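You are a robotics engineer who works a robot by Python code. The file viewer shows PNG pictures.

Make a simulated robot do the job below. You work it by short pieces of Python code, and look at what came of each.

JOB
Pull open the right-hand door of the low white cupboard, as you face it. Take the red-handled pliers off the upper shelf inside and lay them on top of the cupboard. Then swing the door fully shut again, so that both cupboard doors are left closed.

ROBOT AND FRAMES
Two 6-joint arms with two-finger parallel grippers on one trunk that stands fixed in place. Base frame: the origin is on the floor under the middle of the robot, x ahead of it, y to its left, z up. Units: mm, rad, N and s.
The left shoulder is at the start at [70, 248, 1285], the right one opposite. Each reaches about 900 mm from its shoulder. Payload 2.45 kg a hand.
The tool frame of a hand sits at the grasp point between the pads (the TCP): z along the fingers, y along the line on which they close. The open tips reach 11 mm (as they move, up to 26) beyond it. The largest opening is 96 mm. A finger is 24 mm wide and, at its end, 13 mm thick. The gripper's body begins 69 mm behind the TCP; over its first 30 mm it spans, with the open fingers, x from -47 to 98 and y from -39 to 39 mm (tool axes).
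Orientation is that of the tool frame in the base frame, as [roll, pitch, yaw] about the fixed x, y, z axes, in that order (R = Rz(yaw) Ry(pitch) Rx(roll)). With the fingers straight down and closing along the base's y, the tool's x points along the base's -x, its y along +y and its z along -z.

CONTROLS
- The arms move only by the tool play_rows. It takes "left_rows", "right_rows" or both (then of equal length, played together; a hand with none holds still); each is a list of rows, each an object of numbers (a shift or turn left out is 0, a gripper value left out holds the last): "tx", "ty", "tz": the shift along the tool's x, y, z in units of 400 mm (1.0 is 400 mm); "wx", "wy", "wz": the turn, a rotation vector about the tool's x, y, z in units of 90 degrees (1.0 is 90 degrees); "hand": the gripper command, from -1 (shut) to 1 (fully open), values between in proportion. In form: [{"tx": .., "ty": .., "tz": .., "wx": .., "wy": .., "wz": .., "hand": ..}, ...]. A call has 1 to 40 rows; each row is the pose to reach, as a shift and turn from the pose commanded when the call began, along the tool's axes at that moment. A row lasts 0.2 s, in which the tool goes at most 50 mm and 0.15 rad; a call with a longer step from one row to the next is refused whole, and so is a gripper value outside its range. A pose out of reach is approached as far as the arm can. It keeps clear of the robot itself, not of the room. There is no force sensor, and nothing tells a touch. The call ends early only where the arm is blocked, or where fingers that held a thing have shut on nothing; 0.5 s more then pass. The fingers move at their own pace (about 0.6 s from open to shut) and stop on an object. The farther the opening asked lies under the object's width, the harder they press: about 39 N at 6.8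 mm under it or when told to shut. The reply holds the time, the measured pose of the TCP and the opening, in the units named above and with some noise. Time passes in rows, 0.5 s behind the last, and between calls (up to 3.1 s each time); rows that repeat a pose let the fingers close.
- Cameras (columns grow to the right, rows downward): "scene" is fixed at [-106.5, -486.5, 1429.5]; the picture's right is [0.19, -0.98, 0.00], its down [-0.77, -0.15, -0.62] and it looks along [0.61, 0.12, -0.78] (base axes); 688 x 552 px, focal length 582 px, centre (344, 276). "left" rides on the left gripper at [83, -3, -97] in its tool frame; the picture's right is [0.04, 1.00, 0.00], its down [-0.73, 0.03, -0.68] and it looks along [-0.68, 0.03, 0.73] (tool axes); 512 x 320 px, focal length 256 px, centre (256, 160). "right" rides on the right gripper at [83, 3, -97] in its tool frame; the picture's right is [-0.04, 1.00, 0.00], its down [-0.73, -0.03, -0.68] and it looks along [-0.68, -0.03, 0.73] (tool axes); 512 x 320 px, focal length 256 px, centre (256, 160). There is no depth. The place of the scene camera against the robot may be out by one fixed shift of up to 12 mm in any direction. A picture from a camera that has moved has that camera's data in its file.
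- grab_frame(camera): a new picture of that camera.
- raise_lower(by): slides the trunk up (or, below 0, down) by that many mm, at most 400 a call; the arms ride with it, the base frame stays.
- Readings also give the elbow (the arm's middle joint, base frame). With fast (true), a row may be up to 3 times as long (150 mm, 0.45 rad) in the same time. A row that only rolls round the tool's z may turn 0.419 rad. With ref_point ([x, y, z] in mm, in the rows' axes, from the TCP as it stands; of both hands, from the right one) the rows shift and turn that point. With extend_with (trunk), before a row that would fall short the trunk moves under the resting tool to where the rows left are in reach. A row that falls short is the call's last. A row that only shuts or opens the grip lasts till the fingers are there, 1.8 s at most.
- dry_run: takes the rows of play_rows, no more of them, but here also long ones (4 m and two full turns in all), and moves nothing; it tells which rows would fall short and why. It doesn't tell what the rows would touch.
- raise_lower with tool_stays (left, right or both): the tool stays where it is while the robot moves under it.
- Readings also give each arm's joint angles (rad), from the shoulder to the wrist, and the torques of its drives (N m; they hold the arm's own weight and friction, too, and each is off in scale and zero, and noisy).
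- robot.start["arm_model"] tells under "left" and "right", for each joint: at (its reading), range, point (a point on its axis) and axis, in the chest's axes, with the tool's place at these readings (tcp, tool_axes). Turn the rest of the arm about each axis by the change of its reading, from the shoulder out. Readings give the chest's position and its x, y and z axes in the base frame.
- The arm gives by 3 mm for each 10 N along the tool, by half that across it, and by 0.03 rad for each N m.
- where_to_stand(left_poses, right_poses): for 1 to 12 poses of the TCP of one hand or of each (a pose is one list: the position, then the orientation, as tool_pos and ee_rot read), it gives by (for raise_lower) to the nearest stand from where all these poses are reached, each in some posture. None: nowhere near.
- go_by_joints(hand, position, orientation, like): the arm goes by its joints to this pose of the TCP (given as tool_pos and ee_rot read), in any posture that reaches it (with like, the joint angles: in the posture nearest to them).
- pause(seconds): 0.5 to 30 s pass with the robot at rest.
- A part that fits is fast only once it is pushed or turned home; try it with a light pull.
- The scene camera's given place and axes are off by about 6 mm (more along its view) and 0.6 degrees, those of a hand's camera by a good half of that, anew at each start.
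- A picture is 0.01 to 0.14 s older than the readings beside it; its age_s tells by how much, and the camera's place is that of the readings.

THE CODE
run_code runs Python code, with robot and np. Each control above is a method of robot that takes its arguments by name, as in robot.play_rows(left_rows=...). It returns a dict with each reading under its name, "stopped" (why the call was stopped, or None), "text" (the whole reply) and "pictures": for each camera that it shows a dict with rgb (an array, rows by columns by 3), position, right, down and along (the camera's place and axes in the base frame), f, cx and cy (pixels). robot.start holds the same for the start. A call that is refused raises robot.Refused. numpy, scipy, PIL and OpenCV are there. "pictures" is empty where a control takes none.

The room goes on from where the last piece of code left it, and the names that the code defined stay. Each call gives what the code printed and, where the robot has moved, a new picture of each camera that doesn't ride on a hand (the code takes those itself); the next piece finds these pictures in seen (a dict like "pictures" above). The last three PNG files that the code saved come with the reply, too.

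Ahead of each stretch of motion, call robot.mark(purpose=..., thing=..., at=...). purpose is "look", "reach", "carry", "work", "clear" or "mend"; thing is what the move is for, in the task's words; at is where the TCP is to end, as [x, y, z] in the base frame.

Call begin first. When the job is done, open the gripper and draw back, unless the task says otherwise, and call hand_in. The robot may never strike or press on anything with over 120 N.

Request:
begin()

```text
The code runs in /workdir/runs/start0.
time_s: 0.0
left_tool_pos: [563.5, 245.9, 987.1]
left_ee_rot: [3.14, -0.001, 3.141]
left_finger_gap: 96.2
left_joint angles: [2.15, 0.002, 0.0, 1.719, 0.0, -0.428, 0.0]
left_joint torques: [21.33, 2.4, 2.09, -2.72, 0.22, 0.25, -0.04]
left_elbow: [402.4, 248.0, 1463.9]
right_tool_pos: [339.9, -419.3, 987.8]
right_ee_rot: [3.141, -0.002, -3.141]
right_finger_gap: 96.1
right_joint angles: [2.609, 1.239, 0.0, 2.347, 1.381, 0.977, -2.217]
right_joint torques: [9.33, -12.42, 0.28, 1.08, 0.0, -0.01, -0.03]
right_elbow: [162.3, -603.6, 1378.0]
trunk travel left (down, up): [-769.0, 71.0]
chest position: [4.8, -1.6, 1284.2]
chest axes: [[1.0, 0.0002, -0.0034], [-0.0002, 1.0, 0.0014], [0.0034, -0.0014, 1.0]]
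at 0 s; pictures: scene
```

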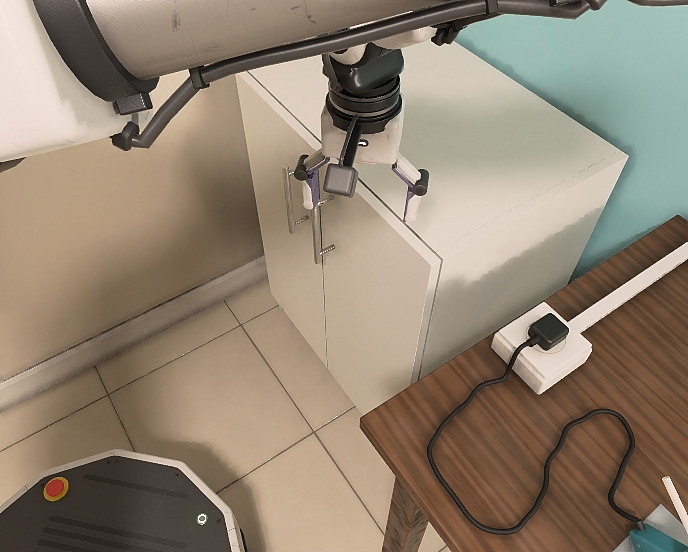

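```python
import numpy as np, json
from PIL import Image
print(robot.start.keys())
print(json.dumps(robot.start['arm_model'],default=lambda o: np.array(o).tolist()))
P={}
for c in ['scene','left','right']:
    r=robot.grab_frame(camera=c)
    p=r['pictures'][c]; P[c]=p
    print(c,{k:v for k,v in p.items() if k!='rgb'})
    im=Image.fromarray(p['rgb']); im=im.resize((im.width*2,im.height*2),Image.LANCZOS); im.save(f'{c}0.png')
print(r['text'])
```

```text
dict_keys(['stopped', 'text', 'time_s', 'left_tool_pos', 'left_ee_rot', 'left_finger_gap', 'left_joint angles', 'left_joint torques', 'left_elbow', 'right_tool_pos', 'right_ee_rot', 'right_finger_gap', 'right_joint angles', 'right_joint torques', 'right_elbow', 'trunk travel left (down, up)', 'chest position', 'chest axes', 'pictures', 'arm_model'])
{"left": {"at": [2.15007, 0.00122, 0.0, 1.71932, -0.0007, -0.42795, -0.00035], "range": [[-1.15192, 2.96706], [-0.40143, 2.56563], [0.0, 0.0], [0.03491, 2.51327], [-2.86234, 2.86234], [-2.00713, 2.00713], [-3.00197, 3.00197]], "point": [[65.7, 177.7, 0.2], [65.7, 250.0, 0.1], [159.8, 250.2, 62.2], [396.5, 250.7, 181.0], [466.5, 250.6, 103.7], [555.5, 250.3, -88.3], [555.9, 250.2, -143.3]], "axis": [[0.0, -1.0, 0.0014], [-0.5503, 0.0012, 0.835], [0.0, 0.0, 0.0], [-0.0011, 1.0, -0.0021], [-0.4206, 0.0014, 0.9072], [0.0004, -1.0, 0.0018], [-0.0062, 0.0018, 1.0]], "slides": [false, false, false, false, false, false, false], "tcp": [556.8, 250.0, -294.9], "tool_axes": [[-1.0, -0.0001, -0.0062], [0.0, 1.0, -0.0018], [0.0062, -0.0018, -1.0]]}, "right": {"at": [2.60997, 1.23936, 0.0, 2.34817, 1.38038, 0.97738, -2.21622], "range": [[-1.15192, 2.96706], [-0.40143, 2.56563], [0.0, 0.0], [0.03491, 2.51327], [-2.86234, 2.86234], [-2.00713, 2.00713], [-3.00197, 3.00197]], "point": [[65.7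, -174.1, 0.7], [65.7, -246.5, 0.8], [84.2, -353.0, 32.6], [154.1, -601.7, 91.3], [226.3, -556.6, 31.1], [332.2, -416.4, -86.8], [332.5, -416.4, -141.8]], "axis": [[0.0, -1.0, 0.0014], [0.8637, -0.0007, -0.504], [0.0, 0.0, 0.0], [0.4766, 0.3265, 0.8162], [0.5005, 0.6625, -0.5573], [-0.7999, 0.6001, -0.005], [0.0054, -0.0011, -1.0]], "slides": [false, false, false, false, false, false, false], "tcp": [333.4, -416.6, -293.4], "tool_axes": [[-1.0, -0.0017, -0.0054], [-0.0017, 1.0, -0.0011], [0.0054, -0.0011, -1.0]]}}
scene {'position': array([-106.5, -486.5, 1429.5]), 'right': array([ 0.1876, -0.9822,  0.    ]), 'down': array([-0.7686, -0.1468, -0.6227]), 'along': array([ 0.6116,  0.1168, -0.7825]), 'f': 582.0, 'cx': 344.0, 'cy': 276.0, 'age_s': 0.087}
left {'position': array([ 480.6,  243.2, 1082.6]), 'right': array([-4.090e-02,  9.992e-01,  4.000e-04]), 'down': array([0.7341, 0.0298, 0.6783]), 'along': array([ 0.6777,  0.0281, -0.7348]), 'f': 256.5, 'cx': 256.0, 'cy': 160.0, 'age_s': 0.048}
right {'position': array([ 258.1, -414.5, 1085.2]), 'right': array([3.670e-02, 9.994e-01, 8.000e-04]), 'down': array([ 0.7346, -0.0275,  0.678 ]), 'along': array([ 0.6775, -0.0242, -0.7351]), 'f': 256.5, 'cx': 256.0, 'cy': 160.0, 'age_s': 0.051}
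taken
at 0 s; pictures: scene0.png, left0.png, right0.png
```

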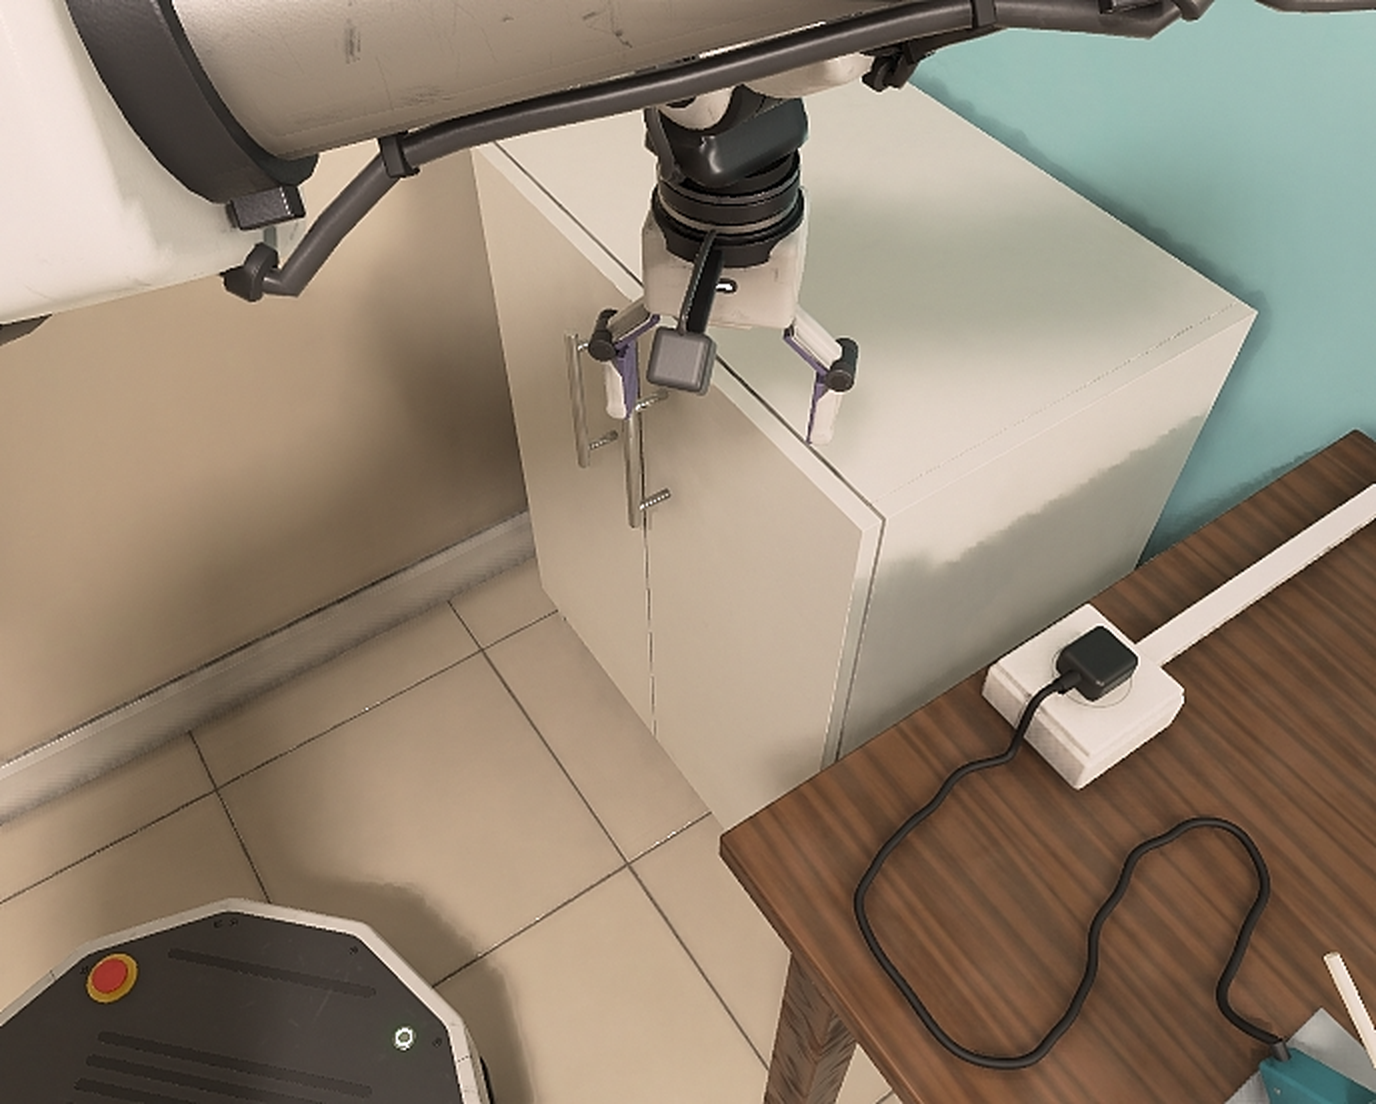

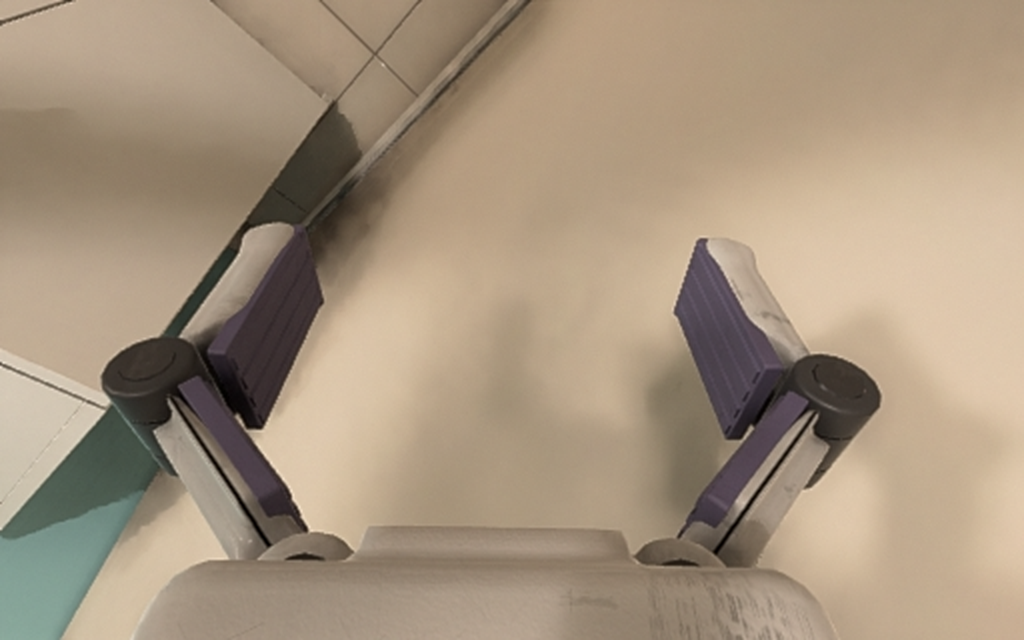

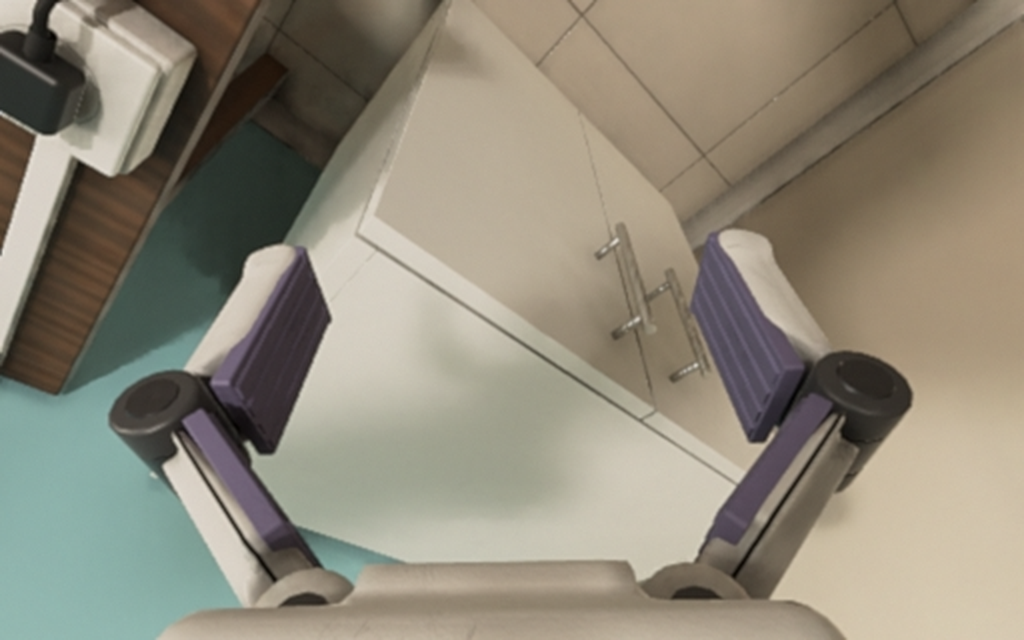

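```python
from PIL import ImageDraw
from scipy.spatial.transform import Rotation as Rot
np.set_printoptions(precision=3,suppress=True)
def ray(p,u,v):
    d=np.array(p['along'])+np.array(p['right'])*(u-p['cx'])/p['f']+np.array(p['down'])*(v-p['cy'])/p['f']
    return np.array(p['position'],float),d/np.linalg.norm(d)
def proj(p,X):
    d=np.array(X,float)-p['position']; z=d@p['along']
    return np.array([p['cx']+p['f']*(d@p['right'])/z,p['cy']+p['f']*(d@p['down'])/z])
def tri(*obs):
    A=np.zeros((3,3));b=np.zeros(3)
    for p,u,v in obs:
        o,d=ray(p,u,v);M=np.eye(3)-np.outer(d,d);A+=M;b+=M@o
    X=np.linalg.solve(A,b)
    return X,[np.round(proj(p,X)-[u,v],1) for p,u,v in obs]
def onz(p,u,v,z):
    o,d=ray(p,u,v);return o+d*(z-o[2])/d[2]
def crop(p,box,s,name,grid=10,pts=None):
    im=Image.fromarray(p['rgb']).crop(box);im=im.resize((im.width*s,im.height*s),Image.BICUBIC)
    d=ImageDraw.Draw(im)
    for x in range((box[0]//grid+1)*grid,box[2],grid):
        d.line([((x-box[0])*s,0),((x-box[0])*s,6)],fill='red');d.text(((x-box[0])*s+2,6),str(x),fill='red')
    for y in range((box[1]//grid+1)*grid,box[3],grid):
        d.line([(0,(y-box[1])*s),(6,(y-box[1])*s)],fill='red');d.text((8,(y-box[1])*s-5),str(y),fill='red')
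    if pts is not None:
        for X in pts:
            u,v=proj(p,X) if len(X)==3 else X
            x,y=(u-box[0])*s,(v-box[1])*s
            d.ellipse([x-3,y-3,x+3,y+3],outline='blue')
    im.save(name)
crop(P['scene'],(270,150,460,290),7,'a.png')
crop(P['right'],(165,90,385,240),6,'b.png')
S,R_,L=P['scene'],P['right'],P['left']
for n,a,b in [('hinge top front',(431.5,265.5),(187.5,108)),('hinge top back',(441.5,259.5),(179,116.5)),('rh bottom',(317.5,263),(310,112)),('lh top',(285,167),(353,187)),('lh bottom',(292.5,233),(335,135)),('seam bottom',(327.5,367.5),(290,56.5)),('rh low post base',(333.5,247),(299,127.5)),('rh up post base',(332.5,198),(307.5,167)),('lh low post base',(307.5,218),(323,149))]:
    print(n,*tri((S,*a),(R_,*b)))
print('left top front', tri((S,236,75),(L,53,197)))
print('left bottom front', tri((S,271,291.5),(L,163,49)))
```

```text
hinge top front [ 430.682 -509.543  795.312] [array([-0.1,  0.2]), array([-0.1,  0.2])]
hinge top back [ 440.645 -522.183  799.455] [array([-0.2,  0.3]), array([-0.1,  0.3])]
rh bottom [ 578.098 -303.654  581.43 ] [array([-0.5, -0.1]), array([-0.4, -0.1])]
lh top [ 643.406 -238.406  752.102] [array([ 0.1, -0.2]), array([ 0.1, -0.2])]
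lh bottom [ 632.996 -241.775  596.223] [array([-0.7, -0.9]), array([-0.7, -0.6])]
seam bottom [ 655.358 -293.679   47.526] [array([-0.7, -0. ]), array([-0.5,  0. ])]
rh low post base [ 606.971 -328.872  600.251] [array([-0.6, -0.1]), array([-0.5, -0. ])]
rh up post base [ 584.318 -334.093  751.915] [array([-0.6, -0.8]), array([-0.6, -0.7])]
lh low post base [ 682.073 -261.005  590.36 ] [array([-0.2, -0.3]), array([-0.2, -0.2])]
left top front (array([841.431, -94.068, 795.691]), [array([ 0.3, -2.2]), array([ 0.6, -2.4])])
left bottom front (array([842.137, -91.313,  92.737]), [array([-0.1,  0.3]), array([-0.1,  0.2])])
at 0 s; pictures: a.png, b.png
```

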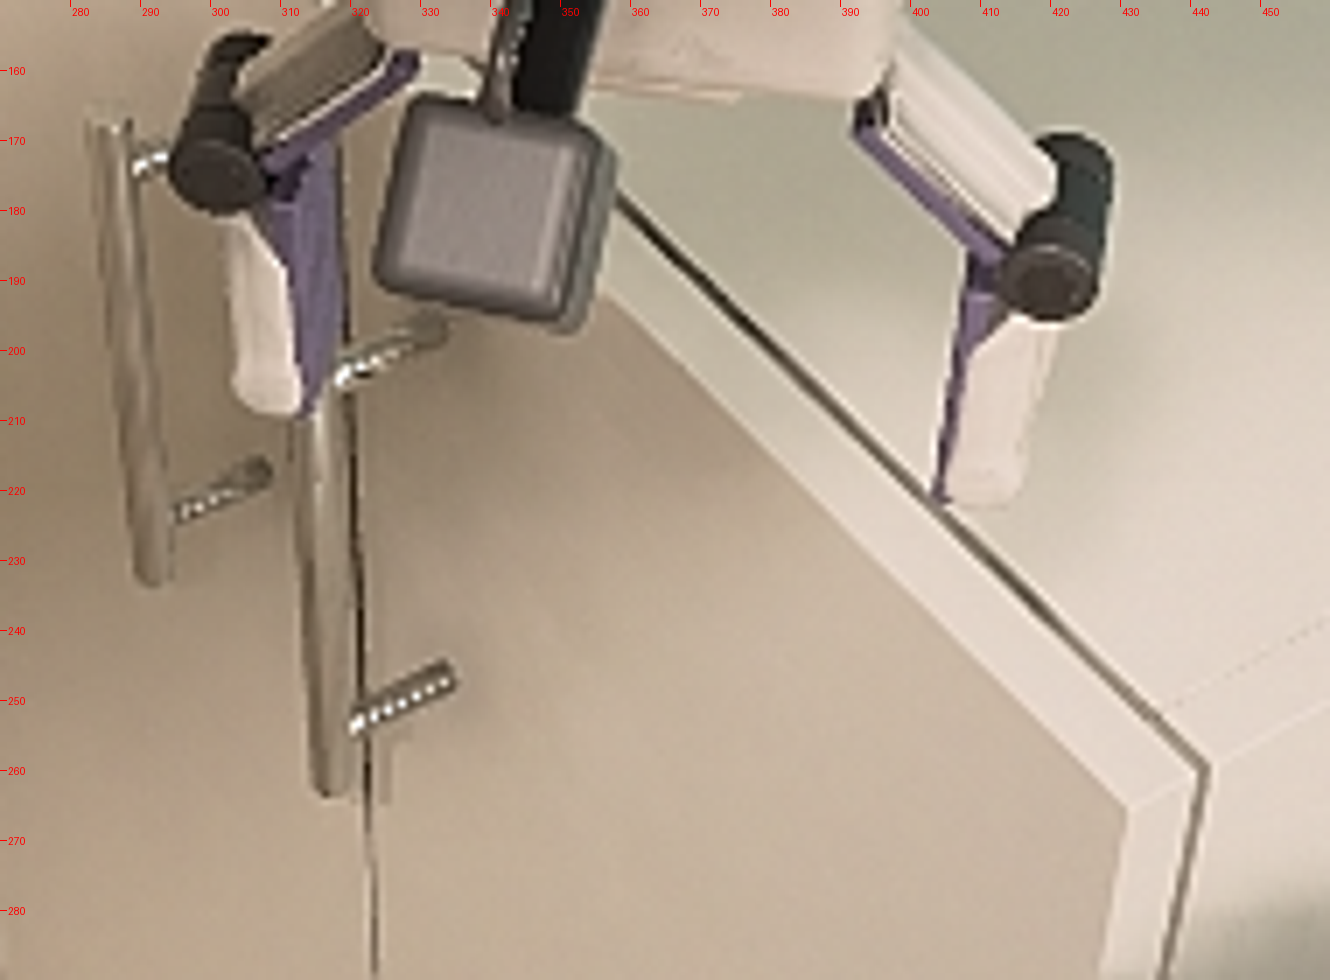

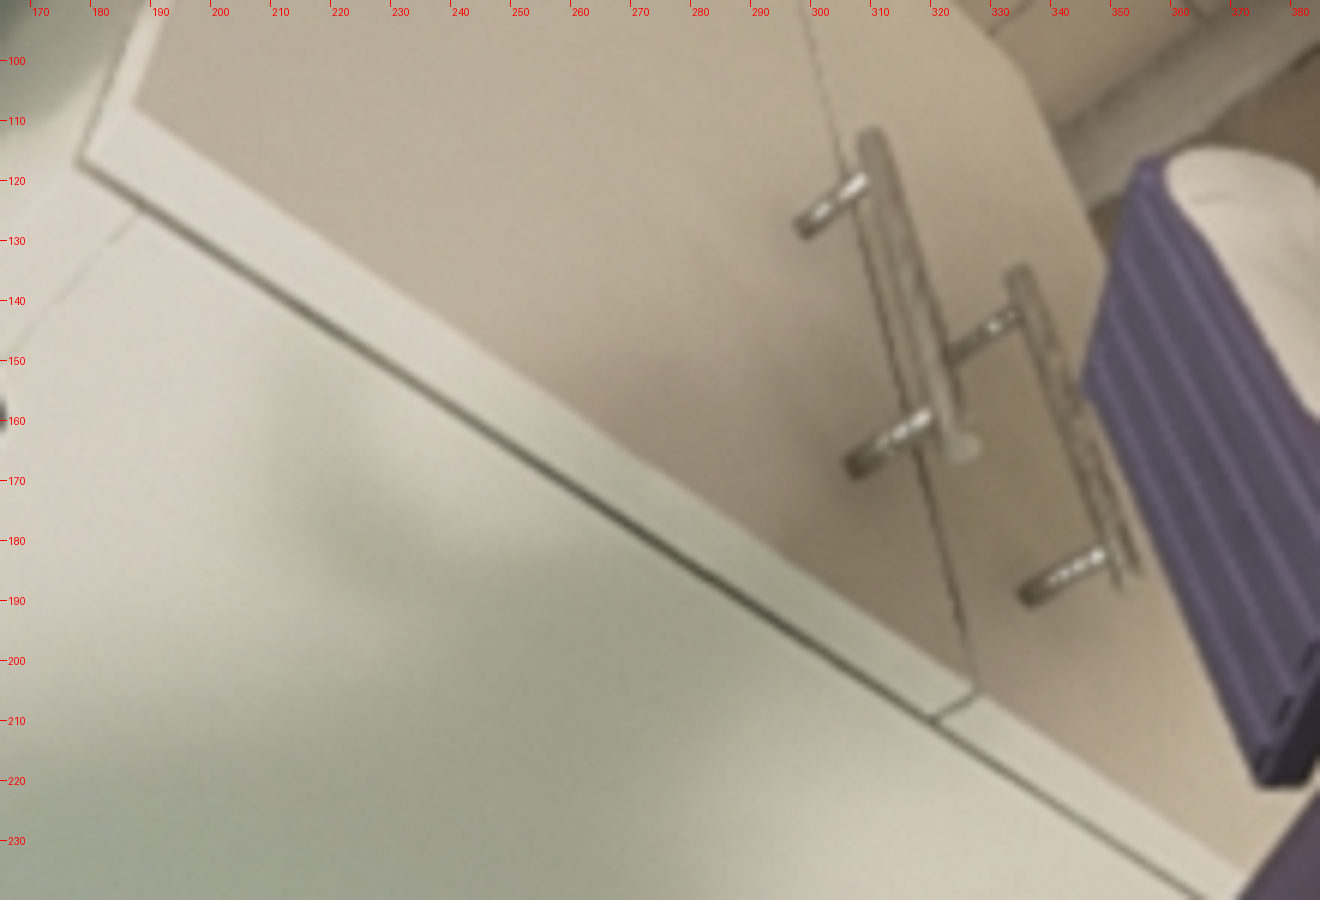

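```python
def avg(c,n=6):
    ps=[robot.grab_frame(camera=c)['pictures'][c] for i in range(n)]
    p=dict(ps[0]); p['rgb']=np.mean([q['rgb'].astype(float) for q in ps],0).round().astype(np.uint8)
    for k in ['position','right','down','along']: p[k]=np.mean([q[k] for q in ps],0)
    return p
S,R_,L=avg('scene'),avg('right'),avg('left')
for p in (R_,L): print({k:v for k,v in p.items() if k!='rgb'})
crop(S,(340,130,688,470),4,'a.png',20)
crop(R_,(0,0,260,210),5,'b.png',20)
crop(L,(0,0,280,290),4,'c.png',20)
```

```text
{'position': array([ 258.1, -414.5, 1085.2]), 'right': array([0.037, 0.999, 0.001]), 'down': array([ 0.735, -0.028,  0.678]), 'along': array([ 0.678, -0.024, -0.735]), 'f': 256.5, 'cx': 256.0, 'cy': 160.0, 'age_s': 0.051}
{'position': array([ 480.6,  243.2, 1082.6]), 'right': array([-0.041,  0.999,  0.   ]), 'down': array([0.734, 0.03 , 0.678]), 'along': array([ 0.678,  0.028, -0.735]), 'f': 256.5, 'cx': 256.0, 'cy': 160.0, 'age_s': 0.048}
at 0 s; pictures: a.png, b.png, c.png
```

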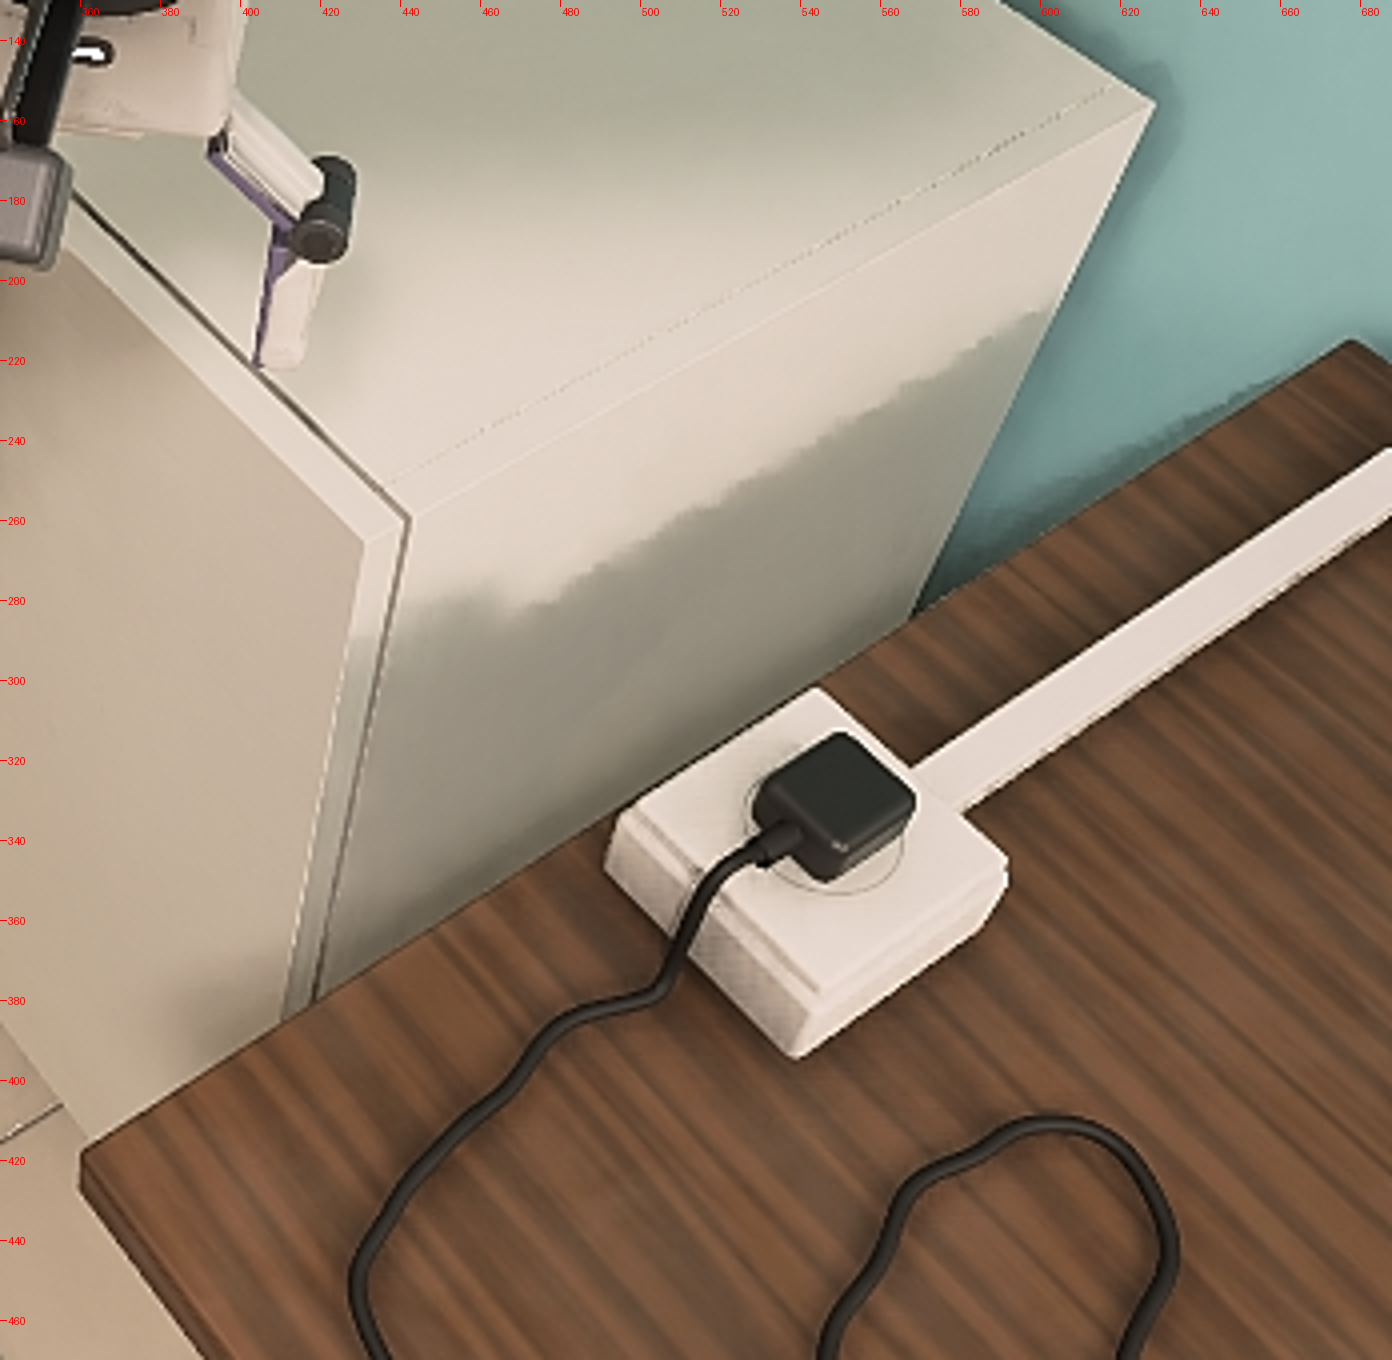

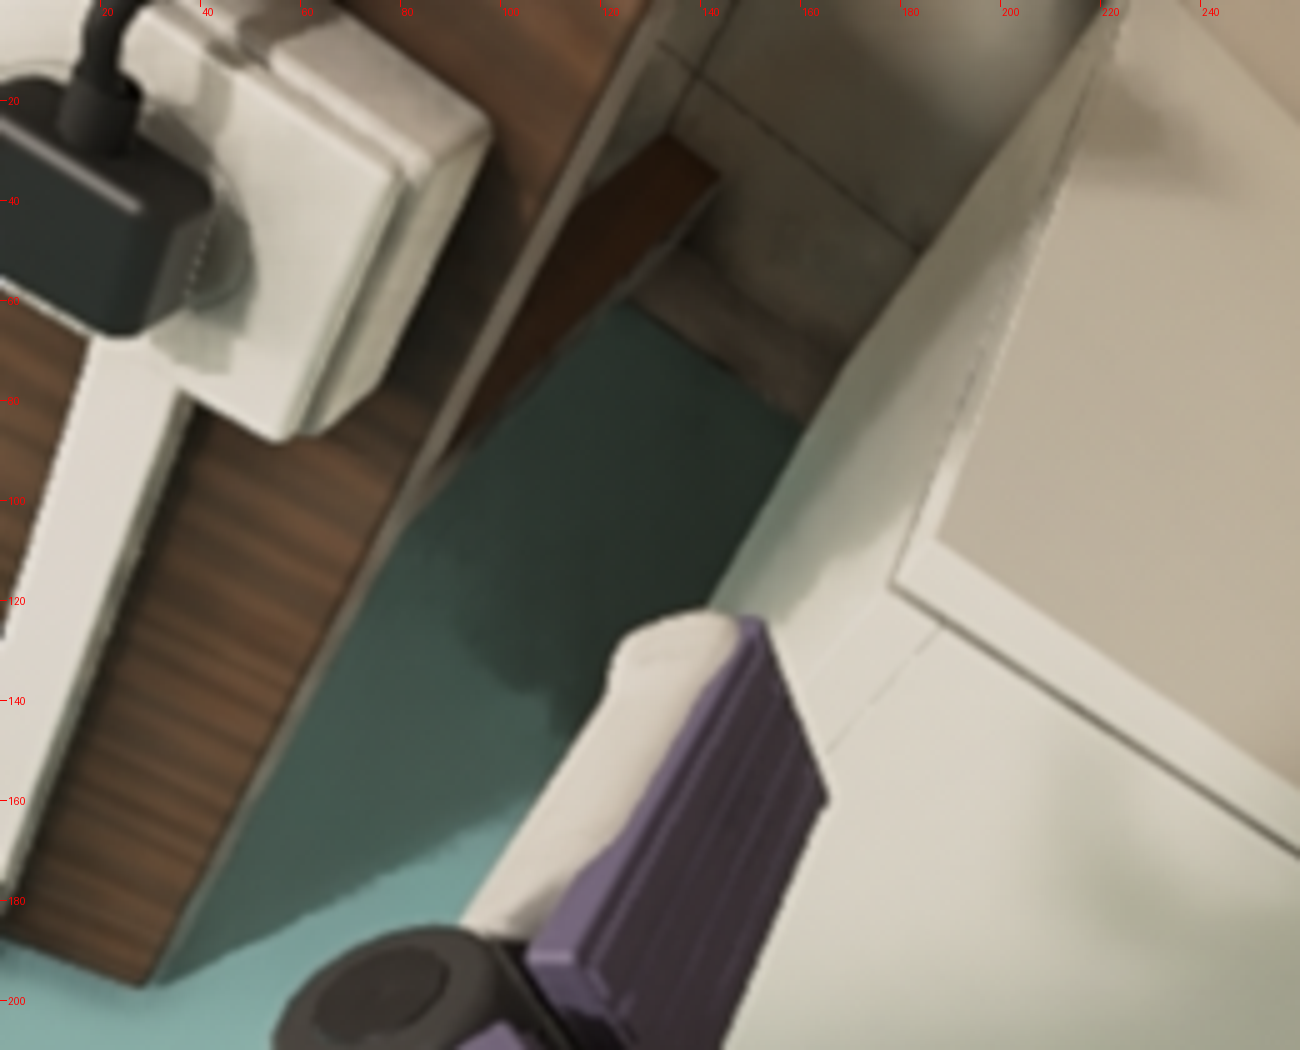

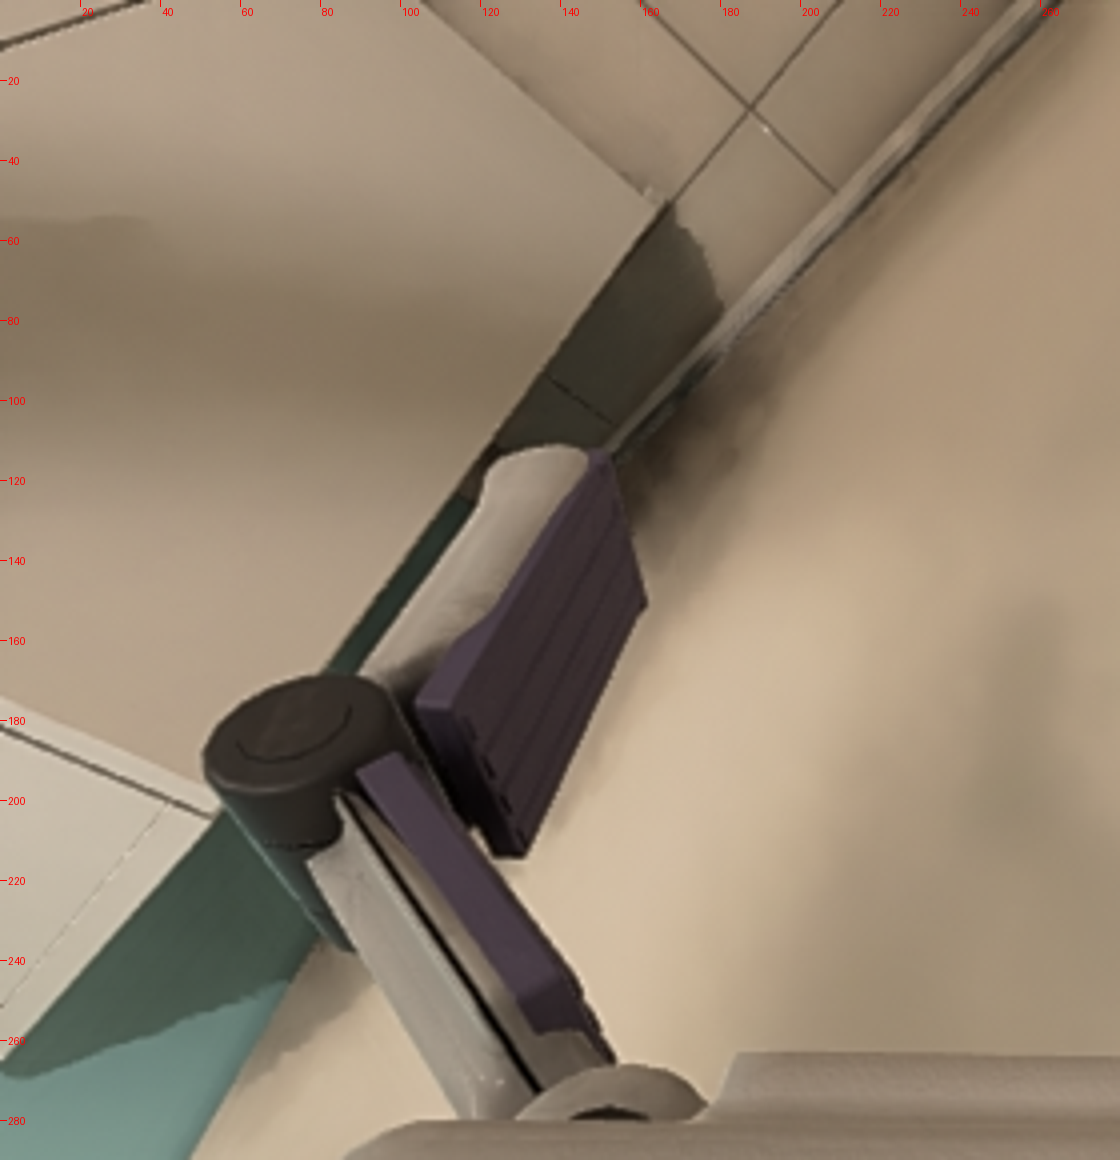

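```python
from scipy.optimize import least_squares
names=['ox','oy','a','zt','t','D','W','zb','h','s','z0','z1','e','fx','fy','tx','ty','tz','bx','by']
x0=dict(ox=431,oy=-510,a=0.79,zt=797,t=19,D=380,W=590,zb=70,h=45,s=40,z0=590,z1=750,e=15,fx=800,fy=0,tx=600,ty=-850,tz=750,bx=320,by=-600)
def cw(m,u,n,z):
    c,s=np.cos(m['a']),np.sin(m['a']);return np.array([m['ox']+u*c-n*s,m['oy']+u*s+n*c,z])
def pts(m):
    W,t,zt,h,s=m['W'],m['t'],m['zt'],m['h'],m['s']
    f=lambda *a:cw(m,*a)
    return dict(A=f(0,0,zt),B=f(0,-t,zt),C=f(0,-m['D'],zt),SF=f(W/2,0,zt),SB=f(W/2,-t,zt),LB=f(W,-t,zt),LF=f(W,0,zt),LFb=f(W,0,m['zb']),Sb=f(W/2,0,m['zb']),
      rb0=f(W/2-h,s,m['z0']),rb1=f(W/2-h,s,m['z1']),rp0=f(W/2-h,0,m['z0']+m['e']),rp1=f(W/2-h,0,m['z1']-m['e']),
      lb0=f(W/2+h,s,m['z0']),lb1=f(W/2+h,s,m['z1']),lp0=f(W/2+h,0,m['z0']+m['e']),lp1=f(W/2+h,0,m['z1']-m['e']),
      F=np.array([m['fx'],m['fy'],0]),T=np.array([m['tx'],m['ty'],m['tz']]),BX=np.array([m['bx'],m['by'],m['tz']]),
      g1=np.array([339.9-11,-419.3-48,977]),g2=np.array([339.9-11,-419.3+48,977]))
OBS=[('S','A',431.2,265.5,.5),('R','A',187.2,107.8,.5),('S','B',442.3,259.5,.5),('R','B',178.3,117,.5),('S','C',629,156,.7),('R','SF',327.8,205.5,.5),('R','SB',320.3,210,.5),
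('L','LB',53.5,204.5,.7),('S','LF',236,75,1.5),('L','LFb',164,52,1.5),('S','LFb',271,292,1.5),('R','LFb',335,102,1.5),('S','Sb',327.5,367.5,1),('R','Sb',290,56.5,1),
('R','rb0',310.3,113,.7),('R','rb1',325.3,164.3,.5),('R','rp0',299,128,.7),('R','rp1',307.5,167.5,.7),('R','lb0',334.7,135.5,.7),('R','lb1',352.5,186,1),('R','lp0',323.5,149.5,1),('R','lp1',336,189.3,.7),
('S','rb0',317.3,262,.7),('S','rp0',333.5,246.5,.7),('S','rp1',332,197,.7),('S','lb1',285.7,168,1),('S','lb0',291.7,232,.7),('S','lp0',307,217,.7),
('S','F',241,323.5,.7),('L','F',187.7,26.7,.5),('R','F',352,77.5,.7),('S','T',678,214.5,1),('R','T',29,197.5,1),('S','BX',491,346,1.5),('R','BX',98.5,25,1.5),('S','g1',403.5,221,2),('S','g2',313.5,208.5,2)]
CAMS={'S':S,'R':R_,'L':L}
def adj(p,d):
    q=dict(p);Rm=Rot.from_rotvec(d[3:]).as_matrix();q['position']=p['position']+d[:3]
    for k in ['right','down','along']:q[k]=Rm@p[k]
    return q
sig={'S':np.array([6,6,6,.008,.008,.008]),'R':np.array([2.5,2.5,2.5,.005,.005,.005]),'L':np.array([2.5,2.5,2.5,.005,.005,.005])}
def res(x,show=False):
    m=dict(zip(names,x));pp=pts(m);r=[];cs={}
    for i,c in enumerate('SRL'):
        d=x[len(names)+6*i:len(names)+6*i+6];cs[c]=adj(CAMS[c],d*sig[c]);r+=list(d)
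    for c,n,u,v,s in OBS:
        e=proj(cs[c],pp[n])-[u,v];r+=list(e/s)
        if show:print(c,n,e.round(1),end='; ')
    return cs if show else np.array(r)
sol=least_squares(res,np.r_[[x0[n] for n in names],np.zeros(18)],loss='soft_l1',x_scale='jac')
M=dict(zip(names,sol.x));cs=res(sol.x,True);sd=np.sqrt(np.diag(np.linalg.inv(sol.jac.T@sol.jac)))
print();print({n:(round(M[n],3),round(s,3)) for n,s in zip(names,sd)});print(sol.x[len(names):])
def wc(X,m=None):
    m=m or M;c,s=np.cos(m['a']),np.sin(m['a']);d=np.array(X[:2])-[m['ox'],m['oy']];return np.array([d[0]*c+d[1]*s,-d[0]*s+d[1]*c,X[2]])
Sc=cs['S']
print('handle',pts(M)['rb0'],pts(M)['rb1'])
for n,uv,z in [('tcorner',(360.5,418),M['tz']),('tfar',(678,214.5),M['tz']),('tfront',(456,552),M['tz']),('wall',(225,300),0),('wall',(0,413),0),('base',(180,462),280),('base',(231,511),280),('base',(116,450),280)]:
    X=onz(Sc,*uv,z);print(n,X,wc(X))
print('wall L',wc(onz(cs['L'],209,48,0)),wc(onz(cs['L'],254,0,0)))
for X in [(0,0,0),(70,248,1285),(70,-248,1285),(563,246,987),(340,-419,987),Sc['position']]: print(wc(X))
```

```text
S A [0.  0.1]; R A [-0.3 -0.3]; S B [-0.2  0.1]; R B [0.4 0.2]; S C [-0.1 -0.3]; R SF [ 0.9 -0.2]; R SB [-0.4  0.2]; L LB [0.  0.1]; S LF [-2.1 -5.3]; L LFb [ 0.1 -0.5]; S LFb [-0.6  0.2]; R LFb [1.  0.5]; S Sb [-0.6 -0.2]; R Sb [ 0.1 -0.8]; R rb0 [0.2 0.2]; R rb1 [-0.2 -0.4]; R rp0 [-0.2  0.3]; R rp1 [-0.5  0. ]; R lb0 [-0.  -0.2]; R lb1 [1.4 1.1]; R lp0 [ 0.1 -0.3]; R lp1 [-0.5 -0.3]; S rb0 [-0.1 -0.4]; S rp0 [ 0.2 -0.1]; S rp1 [ 0.6 -0.2]; S lb1 [-0.3 -1.1]; S lb0 [0.3 0.1]; S lp0 [0.9 0.5]; S F [0.1 0.4]; L F [ 0. -0.]; R F [0.1 0.9]; S T [-0.2 -0. ]; R T [-0.3  0.2]; S BX [0.3 0.6]; R BX [0.4 0.2]; S g1 [-1.   0.7]; S g2 [1.2 1.3]; 
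{'ox': (np.float64(426.241), np.float64(2.08)), 'oy': (np.float64(-509.236), np.float64(1.812)), 'a': (np.float64(0.785), np.float64(0.005)), 'zt': (np.float64(799.005), np.float64(2.067)), 't': (np.float64(19.805), np.float64(0.785)), 'D': (np.float64(422.326), np.float64(4.01)), 'W': (np.float64(596.913), np.float64(3.134)), 'zb': (np.float64(89.549), np.float64(6.562)), 'h': (np.float64(46.055), np.float64(0.638)), 's': (np.float64(37.806), np.float64(0.878)), 'z0': (np.float64(586.669), np.float64(2.877)), 'z1': (np.float64(752.523), np.float64(2.473)), 'e': (np.float64(19.221), np.float64(1.31)), 'fx': (np.float64(782.707), np.float64(4.588)), 'fy': (np.float64(-6.741), np.float64(3.659)), 'tx': (np.float64(650.005), np.float64(6.1)), 'ty': (np.float64(-893.268), np.float64(5.911)), 'tz': (np.float64(751.825), np.float64(4.602)), 'bx': (np.float64(339.313), np.float64(2.911)), 'by': (np.float64(-604.293), np.float64(2.971))}
[-0.643 -0.303 -0.859  0.255 -0.802  0.097 -0.283 -0.247 -0.709  0.02
 -0.369 -0.503 -0.143  0.162 -0.015  0.284  0.519  0.037]
handle [ 577.991 -304.034  586.669] [ 577.991 -304.034  752.523]
tcorner [ 203.923 -448.339  751.825] [-114.149  200.259  751.825]
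tfar [ 649.92  -893.546  751.825] [-113.566 -429.917  751.825]
tfront [  70.995 -575.432  751.825] [-298.012  204.378  751.825]
wall [857.698  67.286   0.   ] [712.746 102.604   0.   ]
wall [390.074 534.839   0.   ] [712.67  763.873   0.   ]
base [262.742 -80.394 280.   ] [187.61  418.856 280.   ]
base [ 190.516 -210.421  280.   ] [ 44.598 377.978 280.   ]
base [261.91   56.647 280.   ] [283.921 516.35  280.   ]
wall L [715.525 102.273   0.   ] [716.208 352.983   0.   ]
[ 58.662 661.485   0.   ]
[ 283.517  787.358 1285.   ]
[ -67.195  436.62  1285.   ]
[630.72  437.353 987.   ]
[  2.821 124.788 987.   ]
[-364.658  394.212 1424.345]
at 0 s; pictures: none, as the robot has not moved
```

```python
AM=robot.start['arm_model']
CH0=np.array(robot.start['chest position']);CHR=np.array(robot.start['chest axes']).T
IDX=[0,1,3,4,5,6]
def rodr(a,t):
    a=np.array(a,float);a=a/np.linalg.norm(a);K=np.array([[0,-a[2],a[1]],[a[2],0,-a[0]],[-a[1],a[0],0]]);return np.eye(3)+np.sin(t)*K+(1-np.cos(t))*K@K
def fk(h,q,dz=0):
    m=AM[h];Rm=np.eye(3);t=np.zeros(3);ps=[];ax=[]
    for i in range(7):
        p=np.array(m['point'][i]);ps.append(Rm@p+t);ax.append(Rm@np.array(m['axis'][i]))
        if i==2:continue
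        Ri=rodr(m['axis'][i],q[i]-m['at'][i]);t=t+Rm@(p-Ri@p);Rm=Rm@Ri
    c=CH0+[0,0,dz]
    return CHR@(Rm@np.array(m['tcp'])+t)+c,CHR@Rm@np.array(m['tool_axes']).T,np.array(ps)@CHR.T+c,np.array(ax)@CHR.T
def ik(h,p,Rt,q0,dz=0,it=60,lim=True):
    q=np.array(q0,float);rg=np.array(AM[h]['range'])
    for k in range(it):
        P_,Rc,ps,ax=fk(h,q,dz);e=np.r_[(p-P_)/300,Rot.from_matrix(Rt@Rc.T).as_rotvec()]
        if np.linalg.norm(e)<1e-3:return q,True
        J=np.array([np.r_[np.cross(ax[i],P_-ps[i])/300,ax[i]] for i in IDX]).T
        d=J.T@np.linalg.solve(J@J.T+1e-3*np.eye(6),e);d*=min(1,0.5/np.abs(d).max());q[IDX]+=d
        if lim:q=np.clip(q,rg[:,0],rg[:,1])
    return q,False
def allik(h,p,Rt,dz=0,n=25):
    rg=np.array(AM[h]['range']);out=[];rs=np.random.RandomState(0)
    for i in range(n):
        q,ok=ik(h,p,Rt,rs.uniform(rg[:,0],rg[:,1]),dz)
        if ok and not any(np.abs(q-o).max()<0.05 for o in out):out.append(q)
    return out
def ori(head,tilt,up=True):
    h,t=np.radians(head),np.radians(tilt)
    z=np.array([np.cos(h)*np.cos(t),np.sin(h)*np.cos(t),-np.sin(t)]);x=np.array([np.cos(h)*np.sin(t),np.sin(h)*np.sin(t),np.cos(t)])*(1 if up else -1)
    return np.c_[x,np.cross(z,x),z]
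qR=np.array(robot.start['right_joint angles']);qL=np.array(robot.start['left_joint angles'])
print(fk('right',qR)[:3])
HG=np.array([3.,-10.]);HD=np.array([252.5,38.])
def doorpt(th,un,z,hg=None):
    hg=HG if hg is None else hg;t=np.radians(th);d=np.array(un)-hg
    return cw(M,hg[0]+d[0]*np.cos(t)-d[1]*np.sin(t),hg[1]+d[0]*np.sin(t)+d[1]*np.cos(t),z)
for dz in (0,-150):
  for up in (True,False):
    for th in (0,50,100):
        for q in allik('right',doorpt(th,HD,680),ori(-45-30+th,30,up),dz):
            ps=fk('right',q,dz)[2];print(dz,up,th,q.round(2),'elb',wc(ps[3]).round(),'wr',wc(ps[5]).round())
for dz in (-100,-200,-300):
  for q in allik('right',cw(M,170,-110,550),ori(-45,35),dz):
    ps=fk('right',q,dz)[2];print('pl',dz,q.round(2),'elb',wc(ps[3]).round(),'wr',wc(ps[5]).round())
```

```text
(array([ 337.316, -418.025,  988.841]), array([[-1.   , -0.002,  0.001],
       [-0.002,  1.   ,  0.   ],
       [-0.001,  0.   , -1.   ]]), array([[  70.537, -175.688, 1284.433],
       [  70.552, -248.088, 1284.432],
       [  89.232, -354.616, 1316.034],
       [ 159.483, -603.353, 1374.158],
       [ 231.468, -558.262, 1313.694],
       [ 336.978, -418.06 , 1195.446],
       [ 337.048, -417.998, 1140.444]]))
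0 True 50 [ 0.98 -0.14  0.    1.62  0.51  1.63 -2.88] elb [ 177.  266. 1052.] wr [ 65. 380. 783.]
0 True 50 [ 0.98 -0.14  0.    1.62 -2.63 -1.63  0.26] elb [ 177.  266. 1052.] wr [ 65. 380. 784.]
0 True 100 [ 0.68  0.57  0.    1.46 -0.94  1.81  2.88] elb [ -87.  170. 1018.] wr [-256.  289.  783.]
0 True 100 [ 0.68  0.57  0.    1.46  2.21 -1.81 -0.26] elb [ -87.  170. 1018.] wr [-256.  289.  783.]
0 False 50 [ 0.98 -0.14  0.    1.62  0.51  1.63  0.26] elb [ 177.  266. 1052.] wr [ 66. 380. 783.]
0 False 50 [ 0.98 -0.14  0.    1.62 -2.63 -1.63 -2.88] elb [ 177.  266. 1052.] wr [ 65. 380. 783.]
0 False 100 [ 0.68  0.57  0.    1.46 -0.94  1.81 -0.26] elb [ -87.  170. 1018.] wr [-256.  289.  783.]
0 False 100 [ 0.68  0.57  0.    1.46  2.21 -1.81  2.89] elb [ -87.  170. 1018.] wr [-256.  289.  783.]
-150 True 0 [ 1.5  -0.24  0.    1.27  1.68  1.07  2.87] elb [ 252.  242. 1079.] wr [342. 193. 783.]
-150 True 0 [ 1.5  -0.24  0.    1.27 -1.47 -1.07 -0.27] elb [ 252.  243. 1079.] wr [342. 193. 783.]
-150 True 50 [ 1.31 -0.24  0.    2.17  0.62  1.78 -2.68] elb [ 240.  256. 1011.] wr [ 65. 380. 783.]
-150 True 50 [ 1.31 -0.24  0.    2.17 -2.52 -1.78  0.46] elb [ 240.  256. 1011.] wr [ 65. 380. 783.]
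-150 True 100 [ 1.88  2.08  0.    2.01  0.93 -0.44 -0.32] elb [-416.  321. 1050.] wr [-256.  289.  783.]
-150 True 100 [ 1.1   1.06  0.    2.01 -1.41  1.54  2.52] elb [-193.   99. 1024.] wr [-256.  289.  783.]
-150 True 100 [ 1.88  2.08  0.    2.01 -2.21  0.44  2.82] elb [-416.  321. 1050.] wr [-256.  289.  783.]
-150 True 100 [ 1.1   1.06  0.    2.01  1.73 -1.55 -0.62] elb [-193.   99. 1024.] wr [-256.  289.  783.]
-150 False 0 [ 1.5  -0.24  0.    1.27  1.68  1.07 -0.27] elb [ 252.  243. 1079.] wr [342. 193. 783.]
-150 False 0 [ 1.5  -0.24  0.    1.27 -1.47 -1.07  2.87] elb [ 252.  243. 1078.] wr [342. 193. 783.]
-150 False 50 [ 1.31 -0.24  0.    2.17  0.62  1.78  0.46] elb [ 241.  256. 1011.] wr [ 65. 380. 783.]
-150 False 50 [ 1.31 -0.24  0.    2.17 -2.52 -1.78 -2.68] elb [ 240.  256. 1011.] wr [ 65. 380. 783.]
-150 False 100 [ 1.88  2.08  0.    2.01 -2.21  0.44 -0.32] elb [-416.  321. 1050.] wr [-256.  289.  783.]
-150 False 100 [ 1.1   1.06  0.    2.01 -1.41  1.55 -0.62] elb [-193.   99. 1023.] wr [-256.  289.  783.]
-150 False 100 [ 1.88  2.08  0.    2.    0.93 -0.44  2.82] elb [-416.  322. 1050.] wr [-256.  289.  783.]
-150 False 100 [ 1.1   1.06  0.    2.01  1.73 -1.55  2.52] elb [-193.   99. 1023.] wr [-256.  289.  783.]
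pl -100 [0.93 0.15 0.   0.5  0.95 0.59 2.78] elb [ 91. 199. 937.] wr [170.  59. 669.]
pl -100 [ 0.93  0.15  0.    0.5  -2.19 -0.59 -0.36] elb [ 90. 200. 937.] wr [170.  59. 669.]
pl -200 [ 1.34  0.19  0.    1.16 -2.48 -0.79 -0.09] elb [132. 137. 969.] wr [170.  59. 669.]
pl -300 [ 1.63  0.23  0.    1.5  -2.53 -0.87 -0.1 ] elb [131. 115. 974.] wr [170.  59. 669.]
at 0 s; pictures: none, as the robot has not moved
```

```python
def doorpose(th,psi=20,tilt=45,z=690,back=7,hg=None,hd=None):
    hd=HD if hd is None else hd
    un=hd+back*np.array([np.sin(np.radians(psi)),np.cos(np.radians(psi))])
    return doorpt(th,un,z,hg),ori(np.degrees(M['a'])-90-psi+th,tilt,False)
for dz in (0,-60,-120,-180):
  for tilt in (35,48):
    q=np.array([1.5,-0.1,0,1.3,1.5,1.0,-0.3]);print(dz,tilt)
    for th in (0,15,30,45,60,75,90):
        q,ok=ik('right',*doorpose(th,tilt=tilt),q,dz);ps=fk('right',q,dz)[2]
        print('  ',th,ok,q.round(2),wc(ps[3]).round(),wc(ps[5]).round())
```

```text
0 35
   0 True [ 1.13 -0.17  0.    0.85  1.48  0.98 -0.35] [ 206.  255. 1098.] [313. 204. 809.]
   15 True [ 1.19 -0.22  0.    1.26  1.07  1.06  0.02] [ 224.  261. 1120.] [247. 277. 808.]
   30 True [ 1.16 -0.21  0.    1.53  0.73  1.28  0.21] [ 219.  263. 1109.] [165. 330. 808.]
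   45 True [ 1.07 -0.12  0.    1.7   0.4   1.56  0.22] [ 185.  248. 1077.] [ 71. 360. 808.]
   60 True [0.95 0.06 0.   1.78 0.01 1.79 0.05] [ 119.  216. 1041.] [-27. 365. 808.]
   75 True [ 0.85  0.31  0.    1.76 -0.46  1.84 -0.2 ] [  30.  180. 1026.] [-123.  345.  808.]
   90 True [ 0.8   0.54  0.    1.64 -0.9   1.73 -0.36] [ -56.  152. 1037.] [-211.  300.  808.]
0 48
   0 True [ 1.25 -0.13  0.    1.01  1.53  0.73 -0.37] [ 212.  229. 1138.] [302. 174. 844.]
   15 True [ 1.3  -0.18  0.    1.37  1.02  0.81  0.05] [ 227.  239. 1156.] [244. 246. 844.]
   30 True [ 1.27 -0.18  0.    1.63  0.64  1.04  0.24] [ 225.  241. 1146.] [170. 299. 844.]
   45 True [ 1.19 -0.1   0.    1.8   0.33  1.32  0.23] [ 196.  226. 1115.] [ 84. 332. 844.]
   60 True [ 1.08  0.08  0.    1.89 -0.02  1.55  0.04] [ 134.  192. 1079.] [ -7. 341. 844.]
   75 True [ 0.98  0.33  0.    1.89 -0.43  1.61 -0.24] [  45.  153. 1061.] [-98. 327. 844.]
   90 True [ 0.93  0.58  0.    1.8  -0.85  1.48 -0.44] [ -48.  124. 1073.] [-181.  289.  844.]
-60 35
   0 True [ 1.34 -0.2   0.    1.16  1.45  0.97 -0.22] [ 234.  240. 1109.] [313. 204. 808.]
   15 True [ 1.37 -0.26  0.    1.51  1.07  1.07  0.11] [ 248.  257. 1121.] [247. 277. 808.]
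   30 True [ 1.32 -0.26  0.    1.76  0.75  1.31  0.3 ] [ 244.  261. 1103.] [165. 330. 808.]
   45 True [ 1.2  -0.15  0.    1.93  0.43  1.64  0.28] [ 210.  239. 1061.] [ 71. 360. 808.]
   60 True [ 1.06  0.08  0.    2.01 -0.01  1.91  0.04] [ 133.  194. 1016.] [-27. 365. 808.]
   75 True [ 0.97  0.39  0.    1.99 -0.57  1.92 -0.32] [  23.  146. 1001.] [-123.  345.  808.]
   90 True [ 0.93  0.68  0.    1.87 -1.05  1.7  -0.51] [ -82.  116. 1026.] [-211.  300.  808.]
-60 48
   0 True [ 1.44 -0.15  0.    1.27  1.48  0.72 -0.26] [ 231.  219. 1145.] [302. 174. 844.]
   15 True [ 1.47 -0.21  0.    1.59  0.99  0.81  0.13] [ 246.  237. 1156.] [244. 246. 844.]
   30 True [ 1.43 -0.22  0.    1.84  0.63  1.06  0.32] [ 245.  241. 1141.] [170. 299. 844.]
   45 True [ 1.32 -0.12  0.    2.01  0.34  1.38  0.27] [ 216.  218. 1103.] [ 84. 332. 844.]
   60 True [ 1.19  0.1   0.    2.11 -0.03  1.65  0.02] [ 144.  171. 1058.] [ -7. 341. 844.]
   75 True [ 1.1   0.42  0.    2.11 -0.51  1.67 -0.35] [  31.  122. 1041.] [-98. 327. 844.]
   90 True [ 1.08  0.75  0.    2.01 -0.96  1.43 -0.6 ] [ -86.   94. 1068.] [-181.  289.  844.]
-120 35
   0 True [ 1.51 -0.23  0.    1.38  1.45  0.95 -0.16] [ 250.  238. 1113.] [313. 204. 809.]
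   15 True [ 1.53 -0.3   0.    1.71  1.08  1.04  0.18] [ 265.  263. 1120.] [247. 277. 808.]
   30 True [ 1.47 -0.31  0.    1.96  0.77  1.31  0.37] [ 265.  269. 1098.] [165. 330. 808.]
   45 True [ 1.33 -0.19  0.    2.14  0.46  1.69  0.35] [ 231.  237. 1047.] [ 71. 360. 808.]
   60 False [ 1.17  0.1   0.    2.22 -0.03  2.01  0.01] [140. 174. 990.] [-27. 365. 808.]
   75 True [ 1.07  0.5   0.    2.2  -0.7   1.95 -0.47] [  1. 114. 980.] [-123.  345.  808.]
   90 True [ 1.09  0.9   0.    2.07 -1.21  1.57 -0.67] [-137.   91. 1029.] [-211.  300.  808.]
-120 48
   0 True [ 1.61 -0.17  0.    1.46  1.47  0.7  -0.22] [ 241.  220. 1147.] [302. 174. 844.]
   15 True [ 1.63 -0.25  0.    1.77  0.99  0.79  0.18] [ 257.  244. 1156.] [244. 246. 844.]
   30 True [ 1.59 -0.27  0.    2.02  0.63  1.05  0.38] [ 260.  249. 1139.] [170. 299. 844.]
   45 True [ 1.46 -0.15  0.    2.21  0.34  1.42  0.32] [ 233.  218. 1094.] [ 84. 332. 844.]
   60 True [ 1.31  0.13  0.    2.31 -0.05  1.73 -0.01] [ 147.  152. 1039.] [ -7. 341. 844.]
   75 True [ 1.22  0.55  0.    2.31 -0.59  1.68 -0.51] [  -0.   92. 1026.] [-98. 327. 844.]
   90 True [ 1.28  1.02  0.    2.2  -1.06  1.24 -0.8 ] [-165.   83. 1078.] [-181.  289.  844.]
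-180 35
   0 True [ 1.68 -0.26  0.    1.56  1.48  0.92 -0.14] [ 258.  245. 1114.] [313. 204. 808.]
   15 True [ 1.7  -0.36  0.    1.87  1.1   0.99  0.22] [ 276.  279. 1120.] [247. 277. 808.]
   30 True [ 1.64 -0.38  0.    2.13  0.78  1.26  0.45] [ 280.  288. 1096.] [165. 330. 808.]
   45 True [ 1.47 -0.24  0.    2.32  0.49  1.71  0.42] [ 251.  244. 1037.] [ 71. 360. 808.]
   60 False [ 1.27  0.14  0.    2.42 -0.07  2.01 -0.03] [142. 155. 966.] [-28. 366. 809.]
   75 True [ 1.19  0.67  0.    2.39 -0.84  1.91 -0.66] [-45.  86. 966.] [-123.  345.  809.]
   90 True [ 1.39  1.33  0.    2.25 -1.39  1.14 -0.84] [-267.  120. 1058.] [-211.  300.  808.]
-180 48
   0 True [ 1.77 -0.19  0.    1.61  1.5   0.67 -0.22] [ 244.  227. 1146.] [302. 174. 844.]
   15 True [ 1.8  -0.29  0.    1.92  0.99  0.74  0.21] [ 262.  259. 1155.] [244. 246. 844.]
   30 True [ 1.75 -0.32  0.    2.18  0.62  1.01  0.45] [ 269.  268. 1138.] [170. 299. 844.]
   45 True [ 1.61 -0.19  0.    2.38  0.35  1.43  0.38] [ 246.  226. 1089.] [ 84. 332. 844.]
   60 True [ 1.43  0.17  0.    2.49 -0.07  1.79 -0.06] [ 144.  135. 1023.] [ -7. 341. 844.]
   75 True [ 1.36  0.74  0.    2.49 -0.68  1.62 -0.71] [ -59.   69. 1017.] [-98. 327. 844.]
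   90 False [ 1.68  1.63  0.    2.37 -1.07  0.63 -1.18] [-346.  185. 1071.] [-175.  300.  836.]
at 0 s; pictures: none, as the robot has not moved
```

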